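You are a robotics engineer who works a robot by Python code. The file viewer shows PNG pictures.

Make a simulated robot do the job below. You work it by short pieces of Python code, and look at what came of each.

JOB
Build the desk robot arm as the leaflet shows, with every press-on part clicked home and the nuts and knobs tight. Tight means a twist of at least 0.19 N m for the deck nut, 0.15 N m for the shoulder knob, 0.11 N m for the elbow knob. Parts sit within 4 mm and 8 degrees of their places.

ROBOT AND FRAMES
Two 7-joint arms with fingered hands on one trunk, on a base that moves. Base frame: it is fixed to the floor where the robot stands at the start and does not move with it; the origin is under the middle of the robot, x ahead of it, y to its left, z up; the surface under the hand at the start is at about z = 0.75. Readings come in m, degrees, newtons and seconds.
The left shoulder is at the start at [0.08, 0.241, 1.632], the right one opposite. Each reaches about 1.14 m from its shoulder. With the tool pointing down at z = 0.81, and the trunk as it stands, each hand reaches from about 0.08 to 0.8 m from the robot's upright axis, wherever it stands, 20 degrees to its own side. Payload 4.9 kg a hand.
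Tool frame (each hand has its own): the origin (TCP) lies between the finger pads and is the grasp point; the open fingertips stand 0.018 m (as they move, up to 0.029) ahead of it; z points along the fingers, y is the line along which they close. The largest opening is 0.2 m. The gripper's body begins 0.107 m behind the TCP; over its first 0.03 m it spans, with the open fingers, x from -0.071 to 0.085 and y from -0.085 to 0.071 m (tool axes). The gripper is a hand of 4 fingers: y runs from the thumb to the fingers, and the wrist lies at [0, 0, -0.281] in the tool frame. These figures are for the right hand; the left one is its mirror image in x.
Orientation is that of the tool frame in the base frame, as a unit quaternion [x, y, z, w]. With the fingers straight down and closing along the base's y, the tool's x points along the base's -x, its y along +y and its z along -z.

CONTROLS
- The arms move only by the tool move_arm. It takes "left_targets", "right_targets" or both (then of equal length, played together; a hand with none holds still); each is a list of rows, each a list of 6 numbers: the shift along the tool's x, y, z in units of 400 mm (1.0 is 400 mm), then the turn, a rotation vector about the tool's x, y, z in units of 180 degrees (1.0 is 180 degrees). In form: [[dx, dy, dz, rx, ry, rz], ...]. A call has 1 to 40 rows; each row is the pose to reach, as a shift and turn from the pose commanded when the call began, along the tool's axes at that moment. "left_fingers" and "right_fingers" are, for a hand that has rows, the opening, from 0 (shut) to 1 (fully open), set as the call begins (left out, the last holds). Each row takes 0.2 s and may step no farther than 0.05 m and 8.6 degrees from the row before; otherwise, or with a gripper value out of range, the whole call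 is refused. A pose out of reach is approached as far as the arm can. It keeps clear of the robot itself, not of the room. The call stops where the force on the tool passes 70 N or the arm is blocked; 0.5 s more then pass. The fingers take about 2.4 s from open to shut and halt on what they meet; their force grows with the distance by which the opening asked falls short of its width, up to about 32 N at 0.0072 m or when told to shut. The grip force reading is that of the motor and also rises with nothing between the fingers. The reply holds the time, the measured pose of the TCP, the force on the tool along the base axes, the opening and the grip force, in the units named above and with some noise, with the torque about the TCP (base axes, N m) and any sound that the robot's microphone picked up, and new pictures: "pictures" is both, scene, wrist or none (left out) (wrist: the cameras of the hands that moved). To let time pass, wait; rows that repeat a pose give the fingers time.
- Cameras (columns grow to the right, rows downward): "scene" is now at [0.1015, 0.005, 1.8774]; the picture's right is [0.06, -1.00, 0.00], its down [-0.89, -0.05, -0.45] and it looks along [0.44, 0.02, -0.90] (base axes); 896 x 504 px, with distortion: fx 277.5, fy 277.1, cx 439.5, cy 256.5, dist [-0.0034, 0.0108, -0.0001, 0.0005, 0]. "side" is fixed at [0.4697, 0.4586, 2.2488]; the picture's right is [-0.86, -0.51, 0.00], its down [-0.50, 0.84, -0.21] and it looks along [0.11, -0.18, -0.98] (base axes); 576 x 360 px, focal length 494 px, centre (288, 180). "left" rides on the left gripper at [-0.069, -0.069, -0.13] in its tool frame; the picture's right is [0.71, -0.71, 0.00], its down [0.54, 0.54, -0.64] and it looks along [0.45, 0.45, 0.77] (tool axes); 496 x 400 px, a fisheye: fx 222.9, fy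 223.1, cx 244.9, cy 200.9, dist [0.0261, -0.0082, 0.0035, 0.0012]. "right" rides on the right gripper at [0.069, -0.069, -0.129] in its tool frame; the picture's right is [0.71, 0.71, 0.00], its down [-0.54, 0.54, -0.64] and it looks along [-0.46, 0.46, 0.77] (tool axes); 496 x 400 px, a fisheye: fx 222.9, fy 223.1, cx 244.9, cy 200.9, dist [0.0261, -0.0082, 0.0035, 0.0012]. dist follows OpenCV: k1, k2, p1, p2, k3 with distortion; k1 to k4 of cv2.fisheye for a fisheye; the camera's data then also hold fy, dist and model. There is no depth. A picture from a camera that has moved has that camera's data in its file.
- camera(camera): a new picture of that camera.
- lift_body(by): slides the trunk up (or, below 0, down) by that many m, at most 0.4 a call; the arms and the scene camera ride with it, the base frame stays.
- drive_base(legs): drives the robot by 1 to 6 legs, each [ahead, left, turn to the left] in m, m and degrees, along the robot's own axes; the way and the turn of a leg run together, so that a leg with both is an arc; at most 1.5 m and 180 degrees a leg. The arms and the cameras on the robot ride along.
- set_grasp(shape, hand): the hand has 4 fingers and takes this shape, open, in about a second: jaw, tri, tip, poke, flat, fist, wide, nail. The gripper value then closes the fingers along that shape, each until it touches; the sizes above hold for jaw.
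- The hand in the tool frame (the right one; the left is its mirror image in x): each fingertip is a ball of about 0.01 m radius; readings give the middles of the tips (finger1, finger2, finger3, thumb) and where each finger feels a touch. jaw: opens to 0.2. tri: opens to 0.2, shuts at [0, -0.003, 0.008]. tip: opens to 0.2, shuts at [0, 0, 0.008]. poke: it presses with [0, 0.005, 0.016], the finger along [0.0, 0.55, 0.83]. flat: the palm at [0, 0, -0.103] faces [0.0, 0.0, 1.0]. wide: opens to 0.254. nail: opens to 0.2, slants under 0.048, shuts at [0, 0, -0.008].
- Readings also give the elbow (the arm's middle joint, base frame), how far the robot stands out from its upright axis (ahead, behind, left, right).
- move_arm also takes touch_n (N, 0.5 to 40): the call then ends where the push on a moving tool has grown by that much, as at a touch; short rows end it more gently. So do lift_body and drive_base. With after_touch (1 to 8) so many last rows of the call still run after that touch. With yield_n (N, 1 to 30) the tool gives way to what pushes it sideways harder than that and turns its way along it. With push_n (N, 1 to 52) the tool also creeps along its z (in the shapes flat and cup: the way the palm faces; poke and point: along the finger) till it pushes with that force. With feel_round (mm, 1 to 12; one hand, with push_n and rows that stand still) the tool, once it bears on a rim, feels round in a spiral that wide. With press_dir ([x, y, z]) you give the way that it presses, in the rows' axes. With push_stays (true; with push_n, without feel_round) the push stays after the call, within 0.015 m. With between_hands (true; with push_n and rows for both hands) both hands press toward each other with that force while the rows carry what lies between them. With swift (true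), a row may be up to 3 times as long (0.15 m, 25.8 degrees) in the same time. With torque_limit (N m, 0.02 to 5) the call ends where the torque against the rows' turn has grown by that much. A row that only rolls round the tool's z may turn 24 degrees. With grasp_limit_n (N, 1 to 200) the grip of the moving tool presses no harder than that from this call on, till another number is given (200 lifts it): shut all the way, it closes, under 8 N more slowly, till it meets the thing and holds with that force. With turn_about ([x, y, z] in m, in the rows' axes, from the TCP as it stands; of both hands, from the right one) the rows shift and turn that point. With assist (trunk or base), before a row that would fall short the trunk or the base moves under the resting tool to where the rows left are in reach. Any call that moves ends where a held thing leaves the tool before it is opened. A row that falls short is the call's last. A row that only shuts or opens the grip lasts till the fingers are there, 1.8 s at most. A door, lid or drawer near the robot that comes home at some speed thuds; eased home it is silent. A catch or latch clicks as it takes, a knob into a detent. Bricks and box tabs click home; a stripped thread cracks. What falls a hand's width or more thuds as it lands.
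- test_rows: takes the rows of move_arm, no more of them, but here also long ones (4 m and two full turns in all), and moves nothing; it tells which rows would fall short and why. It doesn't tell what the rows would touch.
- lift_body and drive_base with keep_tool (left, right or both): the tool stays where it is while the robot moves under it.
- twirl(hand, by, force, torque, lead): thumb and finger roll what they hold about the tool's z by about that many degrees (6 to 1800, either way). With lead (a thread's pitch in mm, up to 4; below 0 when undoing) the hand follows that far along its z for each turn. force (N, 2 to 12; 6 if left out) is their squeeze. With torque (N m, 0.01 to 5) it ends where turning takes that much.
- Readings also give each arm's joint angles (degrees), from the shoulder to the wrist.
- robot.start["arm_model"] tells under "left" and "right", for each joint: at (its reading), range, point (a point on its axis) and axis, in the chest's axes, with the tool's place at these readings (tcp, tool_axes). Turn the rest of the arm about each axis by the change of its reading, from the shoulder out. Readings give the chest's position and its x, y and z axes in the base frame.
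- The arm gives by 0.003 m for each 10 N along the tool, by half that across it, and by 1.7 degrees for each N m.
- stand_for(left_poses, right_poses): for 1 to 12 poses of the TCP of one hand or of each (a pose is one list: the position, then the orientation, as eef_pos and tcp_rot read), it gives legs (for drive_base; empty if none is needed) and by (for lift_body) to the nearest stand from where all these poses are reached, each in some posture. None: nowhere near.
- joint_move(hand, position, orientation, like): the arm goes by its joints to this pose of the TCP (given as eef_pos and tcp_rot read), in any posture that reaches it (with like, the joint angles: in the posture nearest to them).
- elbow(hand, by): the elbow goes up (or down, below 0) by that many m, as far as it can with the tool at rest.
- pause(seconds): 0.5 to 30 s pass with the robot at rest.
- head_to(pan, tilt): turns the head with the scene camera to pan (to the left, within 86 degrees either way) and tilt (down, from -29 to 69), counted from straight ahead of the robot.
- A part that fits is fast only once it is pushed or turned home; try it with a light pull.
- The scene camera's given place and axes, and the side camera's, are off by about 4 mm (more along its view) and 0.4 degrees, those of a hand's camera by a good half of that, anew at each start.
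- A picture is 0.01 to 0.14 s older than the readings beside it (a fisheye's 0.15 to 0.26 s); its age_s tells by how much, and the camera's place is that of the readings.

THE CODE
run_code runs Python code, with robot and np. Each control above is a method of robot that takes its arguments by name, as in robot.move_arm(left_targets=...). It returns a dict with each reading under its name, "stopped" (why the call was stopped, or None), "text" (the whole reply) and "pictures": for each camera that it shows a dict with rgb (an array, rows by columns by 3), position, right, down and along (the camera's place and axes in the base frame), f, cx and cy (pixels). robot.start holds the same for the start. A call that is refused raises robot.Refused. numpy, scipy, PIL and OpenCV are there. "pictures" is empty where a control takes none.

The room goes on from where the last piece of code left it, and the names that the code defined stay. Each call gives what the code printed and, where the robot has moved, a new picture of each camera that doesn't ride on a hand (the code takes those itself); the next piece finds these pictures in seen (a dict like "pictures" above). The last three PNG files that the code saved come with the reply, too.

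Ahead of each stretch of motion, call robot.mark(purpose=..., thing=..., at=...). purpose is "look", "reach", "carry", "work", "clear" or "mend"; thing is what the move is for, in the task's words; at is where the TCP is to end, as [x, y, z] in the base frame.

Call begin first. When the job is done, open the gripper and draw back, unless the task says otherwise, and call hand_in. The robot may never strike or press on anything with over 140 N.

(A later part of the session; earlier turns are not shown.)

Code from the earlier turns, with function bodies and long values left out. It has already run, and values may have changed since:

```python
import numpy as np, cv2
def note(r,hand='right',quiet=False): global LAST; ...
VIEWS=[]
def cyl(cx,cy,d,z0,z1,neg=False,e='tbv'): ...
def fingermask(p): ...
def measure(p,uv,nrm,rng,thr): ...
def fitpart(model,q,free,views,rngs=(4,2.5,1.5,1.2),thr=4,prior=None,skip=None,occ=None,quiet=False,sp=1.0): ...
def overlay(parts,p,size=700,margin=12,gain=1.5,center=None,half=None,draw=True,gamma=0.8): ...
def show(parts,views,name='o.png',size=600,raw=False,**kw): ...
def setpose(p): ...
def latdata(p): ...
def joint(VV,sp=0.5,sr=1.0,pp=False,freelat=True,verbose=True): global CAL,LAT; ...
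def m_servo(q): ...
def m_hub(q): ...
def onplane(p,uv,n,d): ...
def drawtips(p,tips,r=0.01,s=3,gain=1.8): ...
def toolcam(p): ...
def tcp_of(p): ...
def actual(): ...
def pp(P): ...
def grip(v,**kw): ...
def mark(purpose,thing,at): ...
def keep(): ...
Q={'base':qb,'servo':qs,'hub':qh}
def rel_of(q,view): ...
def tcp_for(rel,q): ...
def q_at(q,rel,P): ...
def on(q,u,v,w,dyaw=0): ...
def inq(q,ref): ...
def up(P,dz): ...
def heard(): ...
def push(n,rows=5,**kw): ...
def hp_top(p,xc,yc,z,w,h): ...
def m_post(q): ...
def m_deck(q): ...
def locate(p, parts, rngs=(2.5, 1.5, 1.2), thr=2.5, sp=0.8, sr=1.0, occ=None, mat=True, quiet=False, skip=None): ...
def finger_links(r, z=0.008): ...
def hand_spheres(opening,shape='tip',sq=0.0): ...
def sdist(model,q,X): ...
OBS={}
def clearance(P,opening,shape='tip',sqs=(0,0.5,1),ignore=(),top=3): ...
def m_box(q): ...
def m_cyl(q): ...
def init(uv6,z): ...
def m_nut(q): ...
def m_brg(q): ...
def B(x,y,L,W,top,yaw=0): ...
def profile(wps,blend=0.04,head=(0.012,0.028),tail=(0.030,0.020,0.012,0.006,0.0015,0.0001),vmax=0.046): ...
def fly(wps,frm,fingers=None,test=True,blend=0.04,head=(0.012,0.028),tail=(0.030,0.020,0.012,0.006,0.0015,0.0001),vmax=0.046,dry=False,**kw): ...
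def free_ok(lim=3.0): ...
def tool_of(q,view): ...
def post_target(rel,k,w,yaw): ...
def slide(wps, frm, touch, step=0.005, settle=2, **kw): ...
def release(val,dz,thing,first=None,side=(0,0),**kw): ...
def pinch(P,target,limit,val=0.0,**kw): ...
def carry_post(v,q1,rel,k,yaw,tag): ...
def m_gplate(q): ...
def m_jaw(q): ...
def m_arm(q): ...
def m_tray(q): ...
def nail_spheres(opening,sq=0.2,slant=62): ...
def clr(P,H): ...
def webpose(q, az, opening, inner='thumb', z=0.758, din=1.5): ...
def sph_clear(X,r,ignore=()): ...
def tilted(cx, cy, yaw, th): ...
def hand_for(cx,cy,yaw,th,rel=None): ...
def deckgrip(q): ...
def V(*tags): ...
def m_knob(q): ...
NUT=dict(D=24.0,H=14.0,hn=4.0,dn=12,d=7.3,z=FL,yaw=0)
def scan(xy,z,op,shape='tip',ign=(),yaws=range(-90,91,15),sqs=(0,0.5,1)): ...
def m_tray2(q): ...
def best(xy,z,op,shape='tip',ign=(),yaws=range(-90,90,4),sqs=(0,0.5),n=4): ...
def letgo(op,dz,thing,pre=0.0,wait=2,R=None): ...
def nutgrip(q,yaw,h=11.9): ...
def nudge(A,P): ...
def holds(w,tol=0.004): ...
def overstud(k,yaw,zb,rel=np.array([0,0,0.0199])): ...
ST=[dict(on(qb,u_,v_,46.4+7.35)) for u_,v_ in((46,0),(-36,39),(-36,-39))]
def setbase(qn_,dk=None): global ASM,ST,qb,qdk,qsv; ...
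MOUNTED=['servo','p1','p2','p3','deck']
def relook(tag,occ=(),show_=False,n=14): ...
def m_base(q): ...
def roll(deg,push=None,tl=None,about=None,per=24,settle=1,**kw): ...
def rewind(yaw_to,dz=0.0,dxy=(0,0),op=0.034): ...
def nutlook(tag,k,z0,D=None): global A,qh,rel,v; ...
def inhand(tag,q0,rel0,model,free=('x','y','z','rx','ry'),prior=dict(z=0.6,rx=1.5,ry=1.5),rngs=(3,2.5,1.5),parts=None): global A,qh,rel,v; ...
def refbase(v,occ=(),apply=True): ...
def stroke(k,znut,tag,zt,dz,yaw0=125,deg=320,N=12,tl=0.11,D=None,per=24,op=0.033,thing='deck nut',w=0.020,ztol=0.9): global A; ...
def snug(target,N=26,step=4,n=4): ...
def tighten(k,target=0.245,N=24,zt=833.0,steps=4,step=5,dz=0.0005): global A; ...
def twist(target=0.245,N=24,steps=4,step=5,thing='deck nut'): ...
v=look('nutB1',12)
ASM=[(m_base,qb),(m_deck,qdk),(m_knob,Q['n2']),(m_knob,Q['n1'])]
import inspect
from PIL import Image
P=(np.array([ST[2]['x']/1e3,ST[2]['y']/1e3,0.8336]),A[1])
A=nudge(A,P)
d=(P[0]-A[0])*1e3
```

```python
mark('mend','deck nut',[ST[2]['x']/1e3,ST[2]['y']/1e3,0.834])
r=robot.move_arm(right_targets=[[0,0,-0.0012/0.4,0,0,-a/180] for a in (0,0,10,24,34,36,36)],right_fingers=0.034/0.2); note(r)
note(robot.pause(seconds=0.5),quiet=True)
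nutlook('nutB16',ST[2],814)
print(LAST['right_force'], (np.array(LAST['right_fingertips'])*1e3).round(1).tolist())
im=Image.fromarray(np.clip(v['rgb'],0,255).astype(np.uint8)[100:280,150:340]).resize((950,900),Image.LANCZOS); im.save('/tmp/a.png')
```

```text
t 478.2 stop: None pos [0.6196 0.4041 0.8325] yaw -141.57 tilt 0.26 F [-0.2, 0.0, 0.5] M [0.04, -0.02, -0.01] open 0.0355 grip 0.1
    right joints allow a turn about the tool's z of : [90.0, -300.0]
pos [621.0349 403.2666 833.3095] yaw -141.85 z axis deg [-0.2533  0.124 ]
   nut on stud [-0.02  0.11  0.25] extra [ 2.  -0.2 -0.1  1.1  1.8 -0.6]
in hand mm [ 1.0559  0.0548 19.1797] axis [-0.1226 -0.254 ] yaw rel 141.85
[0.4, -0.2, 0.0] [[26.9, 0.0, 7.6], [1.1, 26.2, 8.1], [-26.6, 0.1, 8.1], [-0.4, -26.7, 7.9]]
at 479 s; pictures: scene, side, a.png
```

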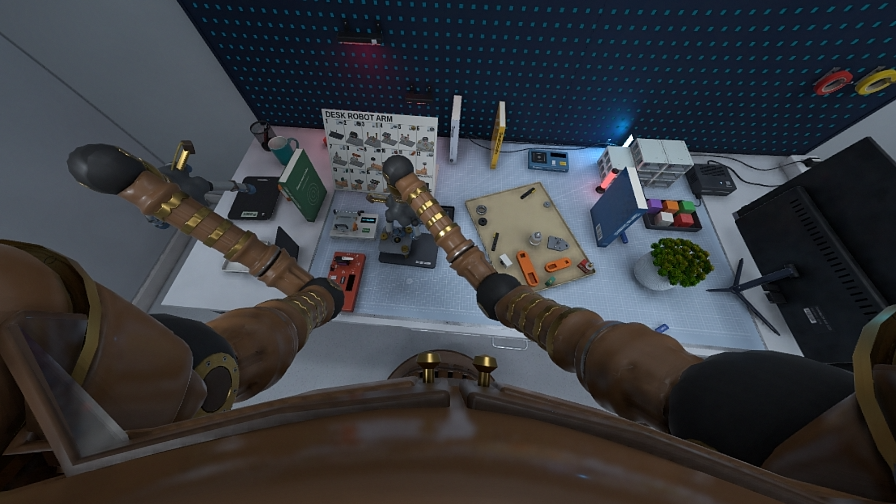

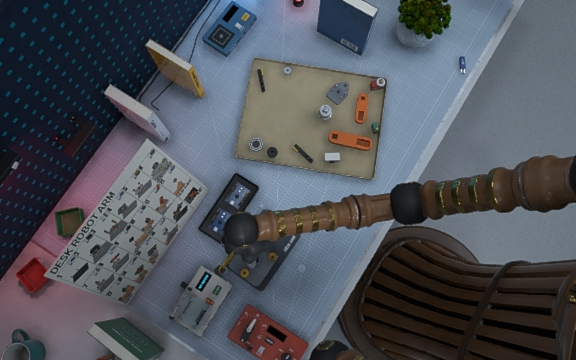

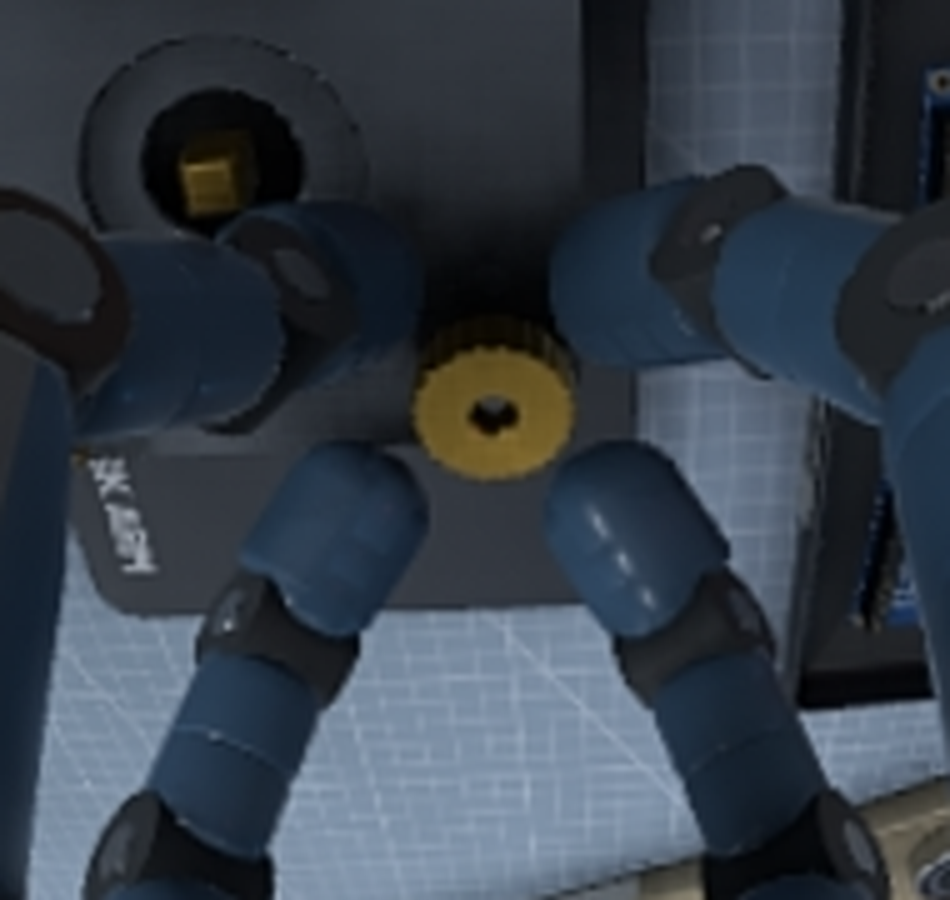

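```python
r=twist(target=0.225,N=13,steps=4,step=7)
```

```text
t 480.2 stop: None pos [0.6218 0.4038 0.8334] yaw -141.93 tilt 0.23 F [2.0, -0.6, -0.4] M [-0.01, -0.02, 0.03] open 0.0179 grip 8.7
    left_mean force : [0.04, -0.07, 0.06]
    right_mean force : [-0.05, -0.39, 0.6]
    right_touch : [[0.0138, -0.0008, 0.0074], [-0.0001, 0.0134, 0.0074], [-0.0111, -0.0002, 0.0066], [0.0016, -0.0114, 0.0058]]
    right joints allow a turn about the tool's z of : [90.0, -300.0]
   tips [[0.017, -0.0007, 0.0073], [-0.0004, 0.0171, 0.0064], [-0.0157, -0.0001, 0.0068], [-0.0003, -0.0158, 0.0059]]
t 481.3 stop: None pos [0.6199 0.4039 0.8337] yaw -148.79 tilt 0.36 F [-2.3, -1.1, -0.6] M [-0.07, -0.09, 0.11] open 0.0168 grip 13.2
    right_touch : [[0.0139, -0.0007, 0.0077], [-0.0016, 0.0119, 0.0069], [-0.0098, -0.0003, 0.0069], [0.0009, -0.0121, 0.0072]]
    right joints allow a turn about the tool's z of : [80.0, -300.0]
    [[17.8, -1.3, 7.2], [-1.5, 14.9, 7.2], [-13.7, 1.0, 7.7], [0.9, -15.4, 7.0]]
t 482.0 stop: None pos [0.6194 0.4043 0.8339] yaw -155.51 tilt 0.23 F [-2.8, -2.1, 0.2] M [-0.06, -0.03, 0.07] open 0.0167 grip 12.3
    right_touch : [[0.0136, -0.0026, 0.0085], [-0.0022, 0.0121, 0.0069], [-0.0101, 0.0018, 0.0061], [0.0012, -0.0122, 0.0072]]
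    right joints allow a turn about the tool's z of : [70.0, -310.0]
    [[17.4, -3.5, 8.0], [-1.5, 14.9, 7.2], [-12.7, 3.1, 6.3], [0.9, -15.4, 7.0]]
t 482.7 stop: None pos [0.6196 0.404  0.8339] yaw -162.64 tilt 0.26 F [-1.1, 0.3, -0.3] M [0.0, -0.05, 0.08] open 0.0168 grip 12.9
    right_touch : [[0.0136, -0.0039, 0.0065], [-0.0018, 0.012, 0.0073], [-0.0095, 0.003, 0.0062], [0.0004, -0.0134, 0.0066]]
    right joints allow a turn about the tool's z of : [70.0, -320.0]
    [[16.8, -5.6, 7.3], [-1.0, 15.2, 7.4], [-12.9, 3.5, 6.1], [0.9, -15.4, 7.0]]
t 483.7 stop: None pos [0.6199 0.4036 0.8332] yaw -169.90 tilt 0.47 F [0.2, 0.4, 1.2] M [0.02, -0.02, 0.05] open 0.0164 grip 12.7
    right_touch : [[0.0129, -0.005, 0.0073], [0.0002, 0.0115, 0.0066], [-0.0108, 0.002, 0.0073], [-0.0001, -0.0116, 0.0074]]
    right joints allow a turn about the tool's z of : [60.0, -320.0]
    [[15.7, -6.9, 7.5], [-0.4, 16.5, 6.7], [-13.5, 3.1, 6.8], [0.9, -15.4, 7.0]]
at 484 s; pictures: scene, side
```

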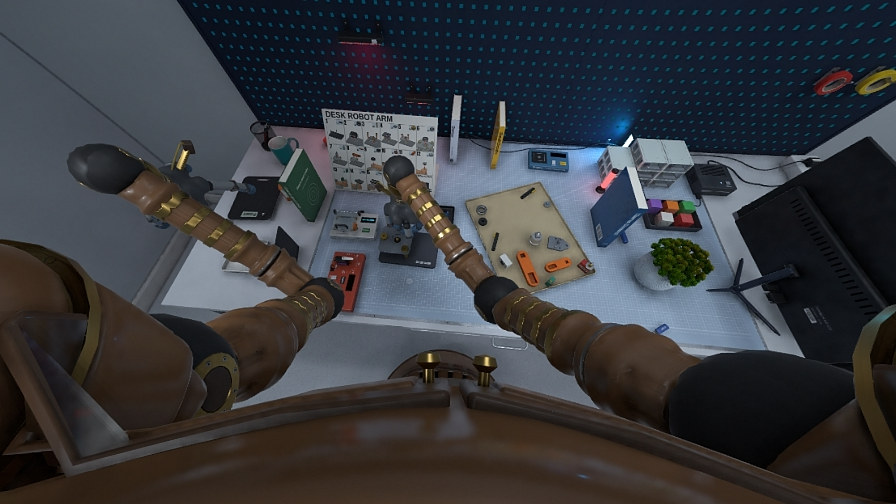

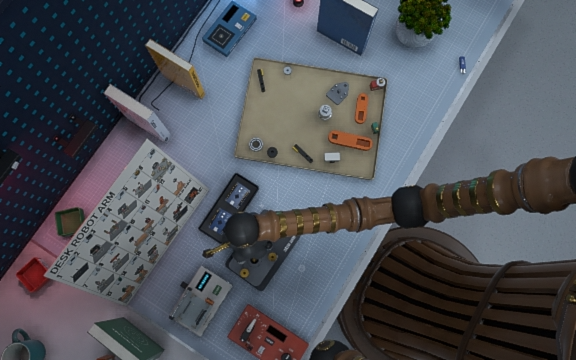

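```python
r=robot.move_arm(right_targets=[[0,0,-0.0008/0.4,0,0,-a/180] for a in (0,0,0,8,20,28,30,30)],right_fingers=0.034/0.2); note(r)
nutlook('nutB17',ST[2],814)
P=(np.array([ST[2]['x']/1e3,ST[2]['y']/1e3,0.8345]),A[1]); d=(P[0]-A[0])*1e3; print(d)
if np.hypot(*d[:2])>1.5 or abs(d[2])>1.0: A=nudge(A,P)
r=grip(0.0,grasp_limit_n=15)
mark('work','deck nut',P[0])
r=robot.move_arm(right_targets=[[0,0,0,0,0,22/180]]); note(r); print((np.array(r['right_fingertips'])*1e3).round(1).tolist())
```

```text
t 486.4 stop: None pos [0.6212 0.4036 0.8334] yaw -139.87 tilt 0.51 F [-0.8, -0.3, -0.7] M [0.01, 0.0, -0.03] open 0.0347 grip 0.1
    right joints allow a turn about the tool's z of : [90.0, -290.0]
pos [620.4062 402.5879 832.981 ] yaw -139.99 z axis deg [-0.2426  0.423 ]
   nut on stud [-0.11  0.11 -0.41] extra [ 0.2  0.8  0.4  1.7 -1.2  2.4]
in hand mm [ 1.8433  0.1183 19.51  ] axis [ 0.0861 -0.48  ] yaw rel 139.99
[1.5242 1.3433 1.519 ]
t 488.2 stop: None pos [0.6215 0.4061 0.8356] yaw -140.01 tilt 0.51 F [0.5, -0.9, 0.0] M [-0.03, 0.01, 0.02] open 0.0203 grip 10.6
    left_mean force : [-0.04, 0.25, 0.02]
    right_mean force : [0.26, -0.15, 0.2]
    right_touch : [[0.0108, 0.0001, 0.0082], [-0.0003, 0.0124, 0.0075], [-0.0129, -0.0006, 0.0079], [0.0003, -0.0126, 0.0084]]
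    right joints allow a turn about the tool's z of : [90.0, -290.0]
   tips [[0.0179, -0.0014, 0.0083], [-0.0003, 0.0188, 0.009], [-0.02, -0.0001, 0.0078], [0.0001, -0.0195, 0.0079]]
t 489.0 stop: None pos [0.6212 0.4064 0.8354] yaw -161.81 tilt 0.23 F [4.7, -0.5, -0.6] M [0.0, -0.05, 0.19] open 0.0208 grip 15.1
    right_touch : [[0.0118, -0.0013, 0.0062], [0.0017, 0.0126, 0.008], [-0.0132, 0.003, 0.0065], [-0.001, -0.0111, 0.0072]]
    right joints allow a turn about the tool's z of : [70.0, -320.0]
[[18.1, -4.1, 7.2], [4.8, 18.6, 8.8], [-19.1, 4.7, 6.7], [0.5, -17.8, 7.0]]
at 489 s; pictures: scene, side
```

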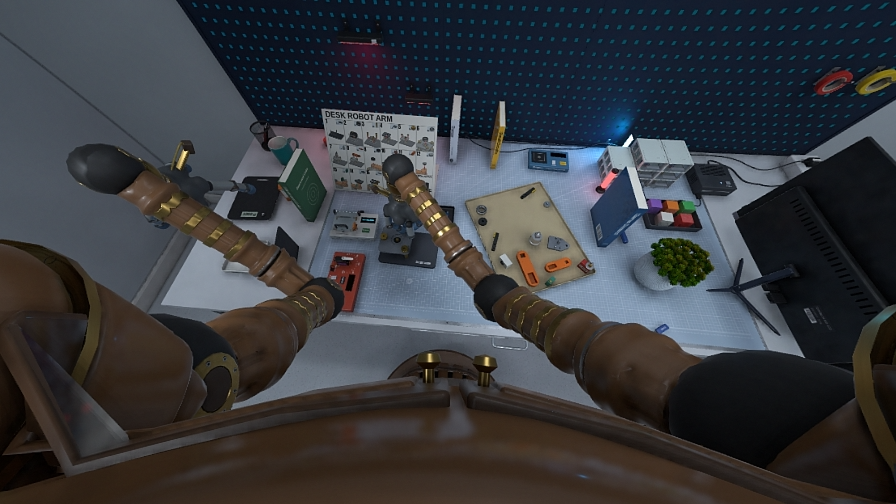

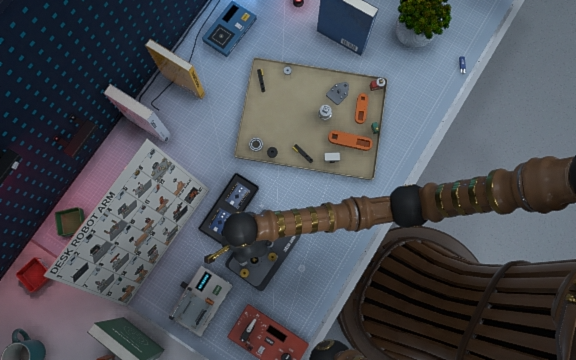

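```python
Q['n3']=dict(NUT,x=ST[2]['x'],y=ST[2]['y'],z=813.9)
print(Q['n2'],MOUNTED,list(OBS.keys()) if isinstance(OBS,dict) else OBS)
print(Q['brg']); print(ASM)
import dis
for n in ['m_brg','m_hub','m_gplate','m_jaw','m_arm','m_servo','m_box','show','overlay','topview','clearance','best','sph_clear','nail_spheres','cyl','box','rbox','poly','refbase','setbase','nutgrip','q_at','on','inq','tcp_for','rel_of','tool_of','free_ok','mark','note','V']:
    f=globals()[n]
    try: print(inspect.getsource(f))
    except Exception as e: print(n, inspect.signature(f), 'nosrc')
```

```text
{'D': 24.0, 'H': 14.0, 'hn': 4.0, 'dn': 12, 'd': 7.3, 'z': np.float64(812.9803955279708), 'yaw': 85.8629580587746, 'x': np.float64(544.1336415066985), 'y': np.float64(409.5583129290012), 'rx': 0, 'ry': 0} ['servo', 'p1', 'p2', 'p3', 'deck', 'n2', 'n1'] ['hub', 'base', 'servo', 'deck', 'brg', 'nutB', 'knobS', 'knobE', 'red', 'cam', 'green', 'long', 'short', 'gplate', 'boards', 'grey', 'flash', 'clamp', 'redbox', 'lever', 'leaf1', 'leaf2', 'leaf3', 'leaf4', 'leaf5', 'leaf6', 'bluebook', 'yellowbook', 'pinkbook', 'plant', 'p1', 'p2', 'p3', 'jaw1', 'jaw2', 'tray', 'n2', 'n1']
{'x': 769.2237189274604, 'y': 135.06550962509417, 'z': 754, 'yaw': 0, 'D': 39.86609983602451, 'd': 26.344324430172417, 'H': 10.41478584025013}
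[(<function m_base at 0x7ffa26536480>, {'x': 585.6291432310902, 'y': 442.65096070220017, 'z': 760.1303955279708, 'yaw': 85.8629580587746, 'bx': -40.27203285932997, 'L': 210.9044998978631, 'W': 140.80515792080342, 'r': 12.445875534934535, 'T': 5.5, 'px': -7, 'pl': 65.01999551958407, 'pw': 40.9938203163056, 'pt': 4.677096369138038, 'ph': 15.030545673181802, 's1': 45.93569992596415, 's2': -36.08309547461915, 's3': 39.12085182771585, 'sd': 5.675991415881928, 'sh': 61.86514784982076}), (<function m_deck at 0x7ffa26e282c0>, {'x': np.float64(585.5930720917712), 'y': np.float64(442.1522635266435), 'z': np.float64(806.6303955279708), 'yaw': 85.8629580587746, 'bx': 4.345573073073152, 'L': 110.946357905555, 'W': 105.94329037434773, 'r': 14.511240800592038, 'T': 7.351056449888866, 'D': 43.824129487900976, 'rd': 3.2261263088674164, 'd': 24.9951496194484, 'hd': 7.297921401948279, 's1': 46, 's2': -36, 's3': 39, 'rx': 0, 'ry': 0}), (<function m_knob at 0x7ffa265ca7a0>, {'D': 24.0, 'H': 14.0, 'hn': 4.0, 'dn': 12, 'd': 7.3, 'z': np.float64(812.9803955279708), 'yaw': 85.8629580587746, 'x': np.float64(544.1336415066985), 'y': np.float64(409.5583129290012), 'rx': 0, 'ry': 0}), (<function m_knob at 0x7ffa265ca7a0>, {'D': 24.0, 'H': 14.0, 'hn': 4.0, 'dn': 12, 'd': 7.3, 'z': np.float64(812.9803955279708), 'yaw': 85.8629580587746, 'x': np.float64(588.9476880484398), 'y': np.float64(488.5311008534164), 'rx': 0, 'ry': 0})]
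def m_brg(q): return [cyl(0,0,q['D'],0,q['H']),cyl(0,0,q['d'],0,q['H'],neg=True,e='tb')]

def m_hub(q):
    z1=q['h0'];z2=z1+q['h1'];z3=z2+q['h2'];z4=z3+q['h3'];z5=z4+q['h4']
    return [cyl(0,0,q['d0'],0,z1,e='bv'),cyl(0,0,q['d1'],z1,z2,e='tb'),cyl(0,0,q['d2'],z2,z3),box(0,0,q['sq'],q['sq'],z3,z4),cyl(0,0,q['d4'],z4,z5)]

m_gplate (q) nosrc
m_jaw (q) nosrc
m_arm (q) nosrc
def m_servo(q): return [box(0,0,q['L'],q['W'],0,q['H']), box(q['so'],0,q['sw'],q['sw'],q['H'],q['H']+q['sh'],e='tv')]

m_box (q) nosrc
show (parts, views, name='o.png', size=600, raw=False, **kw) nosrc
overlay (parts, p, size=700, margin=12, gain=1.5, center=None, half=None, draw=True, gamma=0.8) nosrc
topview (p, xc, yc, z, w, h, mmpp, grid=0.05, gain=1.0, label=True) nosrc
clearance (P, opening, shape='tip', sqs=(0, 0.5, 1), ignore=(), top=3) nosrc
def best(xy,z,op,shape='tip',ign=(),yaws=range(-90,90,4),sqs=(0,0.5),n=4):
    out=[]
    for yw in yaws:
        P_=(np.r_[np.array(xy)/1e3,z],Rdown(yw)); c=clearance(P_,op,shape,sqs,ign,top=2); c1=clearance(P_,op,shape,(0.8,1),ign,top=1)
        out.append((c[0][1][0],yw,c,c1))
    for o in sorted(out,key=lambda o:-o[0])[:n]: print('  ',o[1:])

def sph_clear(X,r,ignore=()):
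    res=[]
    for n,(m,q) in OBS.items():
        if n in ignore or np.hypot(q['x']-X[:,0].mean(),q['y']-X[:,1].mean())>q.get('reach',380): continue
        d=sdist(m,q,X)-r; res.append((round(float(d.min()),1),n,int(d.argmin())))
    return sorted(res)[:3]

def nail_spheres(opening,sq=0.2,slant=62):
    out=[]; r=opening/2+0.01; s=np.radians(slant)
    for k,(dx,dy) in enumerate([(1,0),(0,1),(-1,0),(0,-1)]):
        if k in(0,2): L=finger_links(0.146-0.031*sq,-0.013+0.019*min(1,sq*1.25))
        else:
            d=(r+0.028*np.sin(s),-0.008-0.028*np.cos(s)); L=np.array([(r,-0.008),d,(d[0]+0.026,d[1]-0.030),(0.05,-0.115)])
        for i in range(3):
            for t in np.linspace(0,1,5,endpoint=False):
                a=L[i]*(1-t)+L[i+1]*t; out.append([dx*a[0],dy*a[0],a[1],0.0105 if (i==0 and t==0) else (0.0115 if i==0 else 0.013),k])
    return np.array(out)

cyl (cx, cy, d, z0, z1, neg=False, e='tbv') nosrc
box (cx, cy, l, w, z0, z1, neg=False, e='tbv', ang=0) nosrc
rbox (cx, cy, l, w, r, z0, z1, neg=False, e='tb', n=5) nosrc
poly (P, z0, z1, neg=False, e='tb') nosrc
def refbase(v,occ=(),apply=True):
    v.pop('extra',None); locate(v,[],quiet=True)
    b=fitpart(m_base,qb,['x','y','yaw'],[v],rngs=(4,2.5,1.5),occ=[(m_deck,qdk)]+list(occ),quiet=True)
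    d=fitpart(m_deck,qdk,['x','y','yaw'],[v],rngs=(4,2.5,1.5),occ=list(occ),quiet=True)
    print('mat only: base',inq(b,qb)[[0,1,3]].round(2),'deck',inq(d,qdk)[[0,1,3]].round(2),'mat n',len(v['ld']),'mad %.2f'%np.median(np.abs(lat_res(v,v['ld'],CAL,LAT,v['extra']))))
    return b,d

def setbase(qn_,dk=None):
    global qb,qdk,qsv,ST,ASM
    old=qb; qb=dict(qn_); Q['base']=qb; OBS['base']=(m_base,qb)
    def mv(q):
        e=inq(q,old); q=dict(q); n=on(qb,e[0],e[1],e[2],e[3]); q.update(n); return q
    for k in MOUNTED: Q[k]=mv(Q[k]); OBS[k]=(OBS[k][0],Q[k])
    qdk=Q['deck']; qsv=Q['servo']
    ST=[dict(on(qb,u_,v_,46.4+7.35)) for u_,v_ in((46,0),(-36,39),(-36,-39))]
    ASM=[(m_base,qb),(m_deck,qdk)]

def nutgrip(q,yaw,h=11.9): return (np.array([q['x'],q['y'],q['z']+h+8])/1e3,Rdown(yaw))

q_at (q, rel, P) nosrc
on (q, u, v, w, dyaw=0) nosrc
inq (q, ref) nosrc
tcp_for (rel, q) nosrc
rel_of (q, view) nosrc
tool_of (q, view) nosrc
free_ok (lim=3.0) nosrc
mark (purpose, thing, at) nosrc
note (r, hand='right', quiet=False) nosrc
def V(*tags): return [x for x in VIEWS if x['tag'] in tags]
at 489 s; pictures: none, as the robot has not moved
```

```python
MOUNTED.append('n3'); OBS.pop('nutB'); OBS['n3']=(m_knob,Q['n3']); ASM.append((m_knob,Q['n3']))
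def dist_to(vv,q): return np.linalg.norm(np.array(vv['position'])*1e3-[q['x'],q['y'],q['z']])
c=sorted([(round(dist_to(x,Q['brg'])),x['tag']) for x in VIEWS if 'tag' in x])[:25]; print(c)
vs=V('deck14','deck16','deck18','deck21','deck23','nutA0')
show([(m_brg,Q['brg'])],vs,name='/tmp/o.png',size=500,raw=True)
```

```text
[(136, 'deck15'), (152, 'deck18'), (152, 'deck6'), (152, 'deck7'), (154, 'deck19'), (154, 'deck20'), (155, 'deck11'), (155, 'deck12'), (155, 'deck13'), (166, 'deck10'), (166, 'deck8'), (166, 'deck9'), (169, 'deck17'), (170, 'deck14'), (175, 'deck5'), (189, 'deck16'), (200, 'deck21'), (201, 'postC1'), (201, 'postC2'), (203, 'postC0'), (210, 'nutA0'), (218, 'deck24'), (220, 'deck23'), (229, 'postB0'), (231, 'deck22')]
at 489 s; pictures: none, as the robot has not moved
```

View /tmp/o.png

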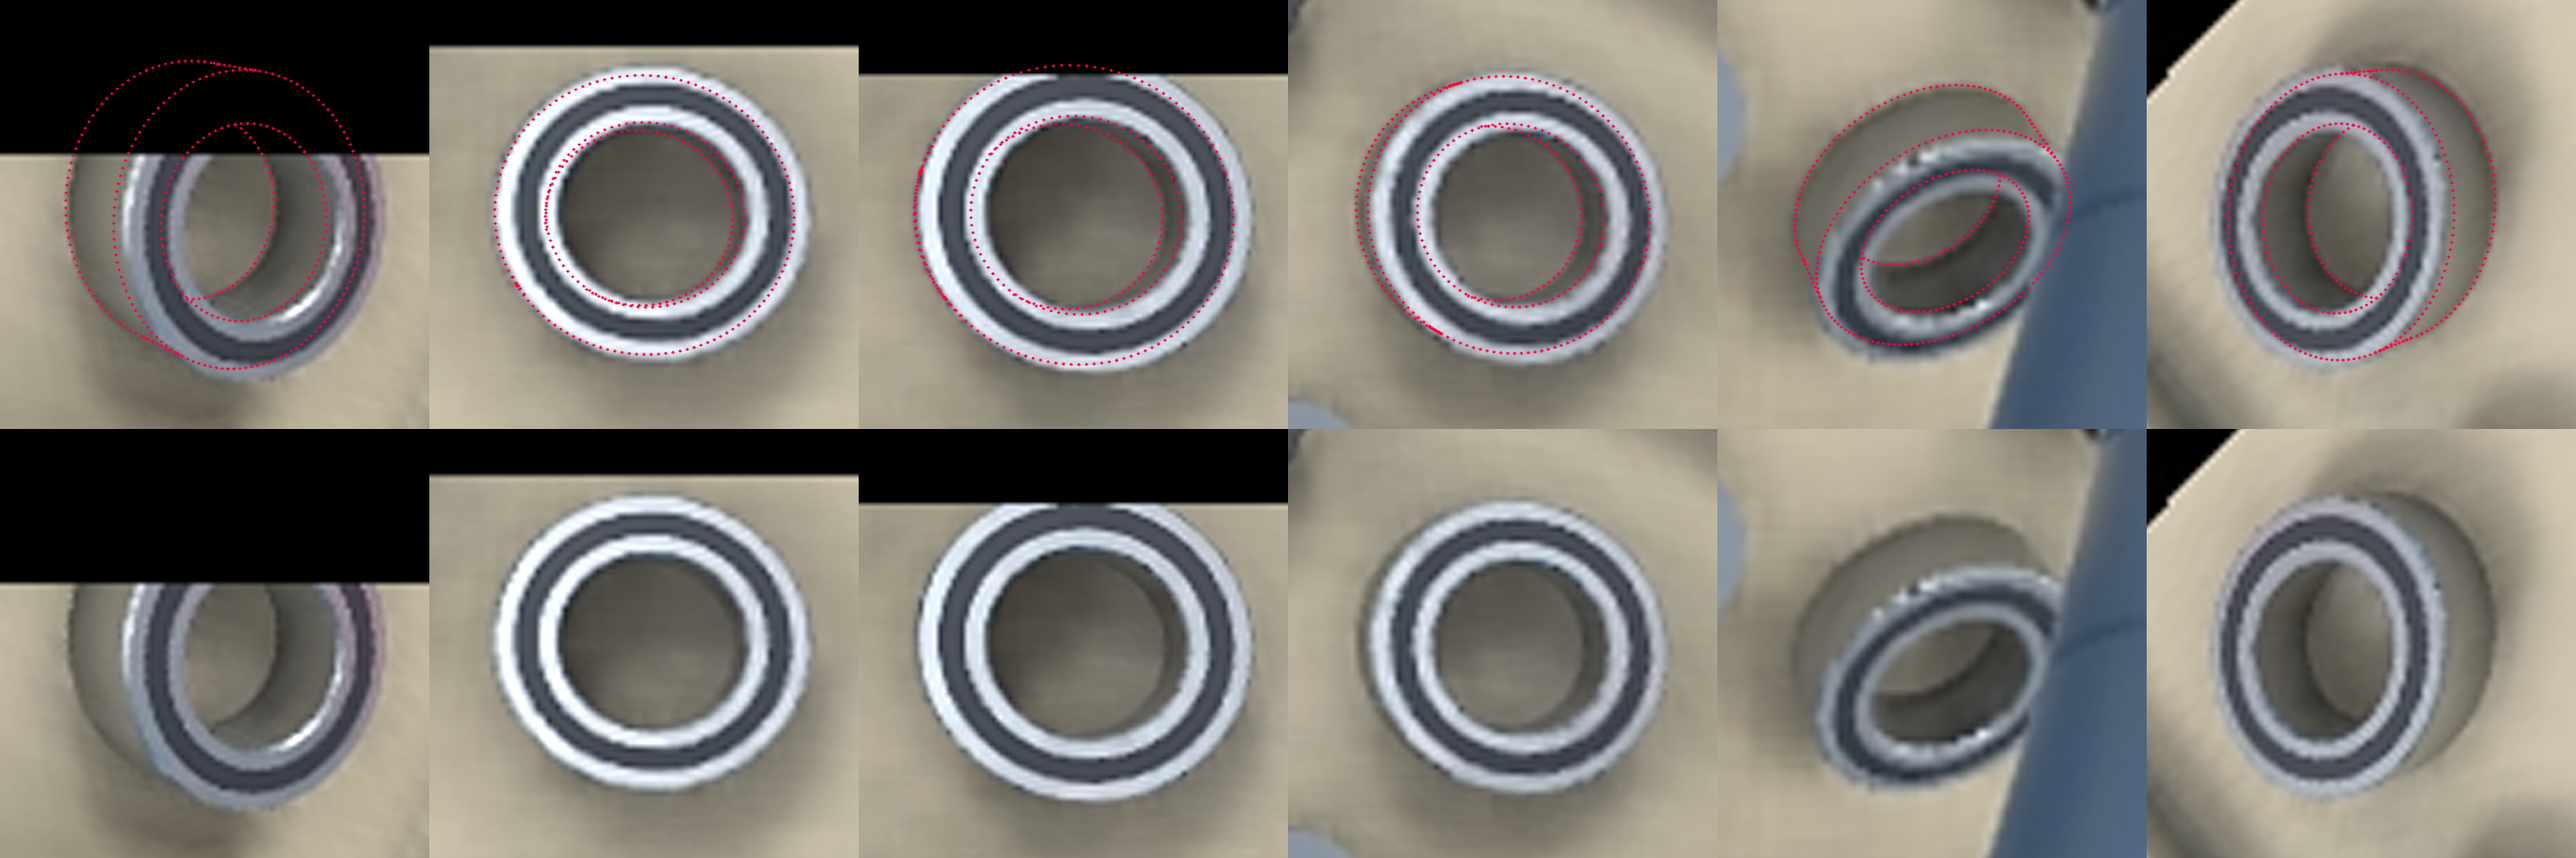

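```python
def m_brg(q): return [cyl(0,0,q['D'],0,q['H']),cyl(0,0,q['d'],0,q['H'],neg=True,e='tb')]
def m_brg2(q): return [cyl(0,0,q['D'],0,q['H']),cyl(0,0,q['r2'],q['H']-0.01,q['H']+0.01,e='t'),cyl(0,0,q['r1'],q['H']-0.01,q['H']+0.02,e='t'),cyl(0,0,q['d'],0,q['H']+0.03,neg=True,e='tb')]
q=dict(Q['brg'],z=753.8,H=14,D=41,d=25,r1=29.5,r2=36.3)
q=fitpart(m_brg2,q,['x','y','H','D','d','r1','r2'],vs,rngs=(2.5,2,1.5,1.2))
show([(m_brg2,q)],vs,name='/tmp/o.png',size=400,raw=False); print(q)
```

```text
x=769.97(0.01) y=135.50(0.01) H=13.27(0.02) D=40.88(0.02) d=25.31(0.03) r1=30.02(0.03) r2=36.44(0.03) | n [337, 503, 478, 537, 444, 532] mad px 0.16
{'x': 769.9723334722636, 'y': 135.49605200111827, 'z': 753.8, 'yaw': 0, 'D': 40.88472613938911, 'd': 25.3059239612041, 'H': 13.274179845243916, 'r1': 30.024780047222954, 'r2': 36.444702563397556}
at 489 s; pictures: o.png
```

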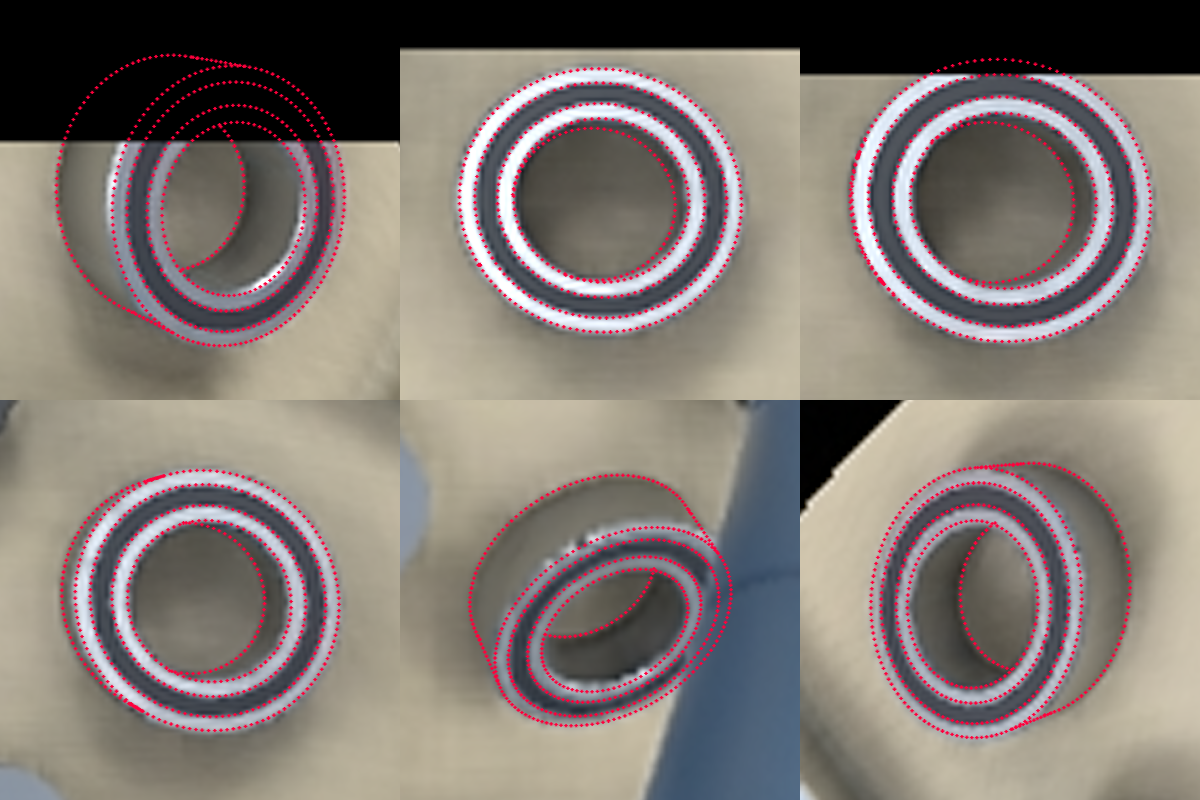

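View /tmp/o.png

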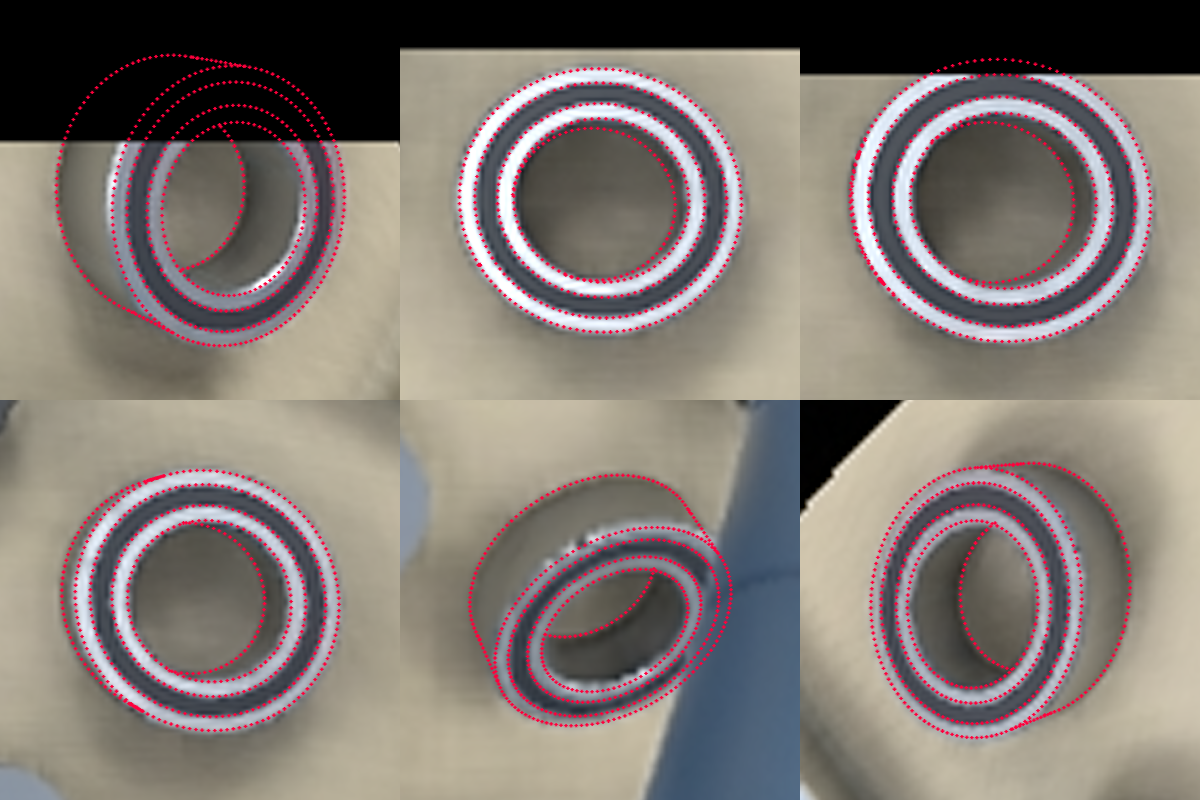

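```python
Q['brg']=q; OBS['brg']=(m_brg,q)
import glob,os
print(sorted(glob.glob('/tmp/*.png'))+sorted(glob.glob('*.png')))
print([x['tag'] for x in VIEWS])
```

```text
['/tmp/a.png', '/tmp/o.png', 'a.png', 'b.png', 'c.png', 'l.png', 'o.png', 'r.png', 's.png', 'sc.png', 'sd.png', 't.png', 'v.png']
['start', 'drive', 'leafA', 'leaf', 'base0', 'base0tip', 'servo0', 'servo0s', 'servo_g', 'servo_g2', 'm1', 'servo1', 'servo2', 'servo_g3', 'servo_h', 'servo_i', 'servo_i2', 'servo_i3', 'servo_i4', 'servo_done', 'postC0', 'postC1', 'postC2', 'postC3', 'p1done', 'postB0', 'postB1', 'postB2', 'p2done', 'postA0', 'postA1', 'postA2', 'postA3', 'p3done', 'deck0', 'deck1', 'deck2', 'deck3', 'deck4', 'deck5', 'deck6', 'deck7', 'deck8', 'deck9', 'deck10', 'deck11', 'deck12', 'deck13', 'deck14', 'deck15', 'deck16', 'deck17', 'deck18', 'deck19', 'deck20', 'deck21', 'deck22', 'deck23', 'deck24', 'deck25', 'deck26', 'deck27', 'deck28', 'deck29', 'deck30', 'nutC0', 'nutC1', 'nutC2', 'nutC3', 'nutC4', 'nutC5', 'nutC6', 'nutC7', 'nutC8', 'nutC9', 'nutC10', 'nutC11', 'nutC12', 'nutC13', 'nutC14', 'nutC15', 'nutC16', 'nutC17', 'nutC18', 'nutC19', 'nutA0', 'nutA1', 'nutA2', 'nutA3', 'nutA4a', 'nutA4b', 'nutA5a', 'nutA5b', 'nutA6a', 'nutA6b', 'nutA7a', 'nutA7b', 'nutA8', 'nutA9', 'nutA10', 'nutA11', 'nutA12', 'nutB0', 'nutB1', 'nutB2', 'nutB3', 'nutB4', 'nutB5', 'nutB6', 'nutB7', 'nutB8a', 'nutB8b', 'nutB9a', 'nutB9b', 'nutB10a', 'nutB10b', 'nutB11a', 'nutB11b', 'nutB12', 'nutB13', 'nutB14', 'nutB15', 'nutB16', 'nutB17']
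at 489 s; pictures: none, as the robot has not moved
```

```python
for t in ['leafA','leaf']:
    for x in V(t): print(t,x['rgb'].shape,x['position'],x.get('model'))
x=V('leaf')[-1]
Image.fromarray(np.clip(x['rgb'],0,255).astype(np.uint8)).resize((x['rgb'].shape[1]*4,x['rgb'].shape[0]*4),Image.LANCZOS).save('/tmp/a.png')
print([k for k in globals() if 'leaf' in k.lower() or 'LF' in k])
```

```text
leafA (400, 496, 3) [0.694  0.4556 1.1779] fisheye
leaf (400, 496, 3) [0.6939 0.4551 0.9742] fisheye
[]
at 489 s; pictures: a.png
```

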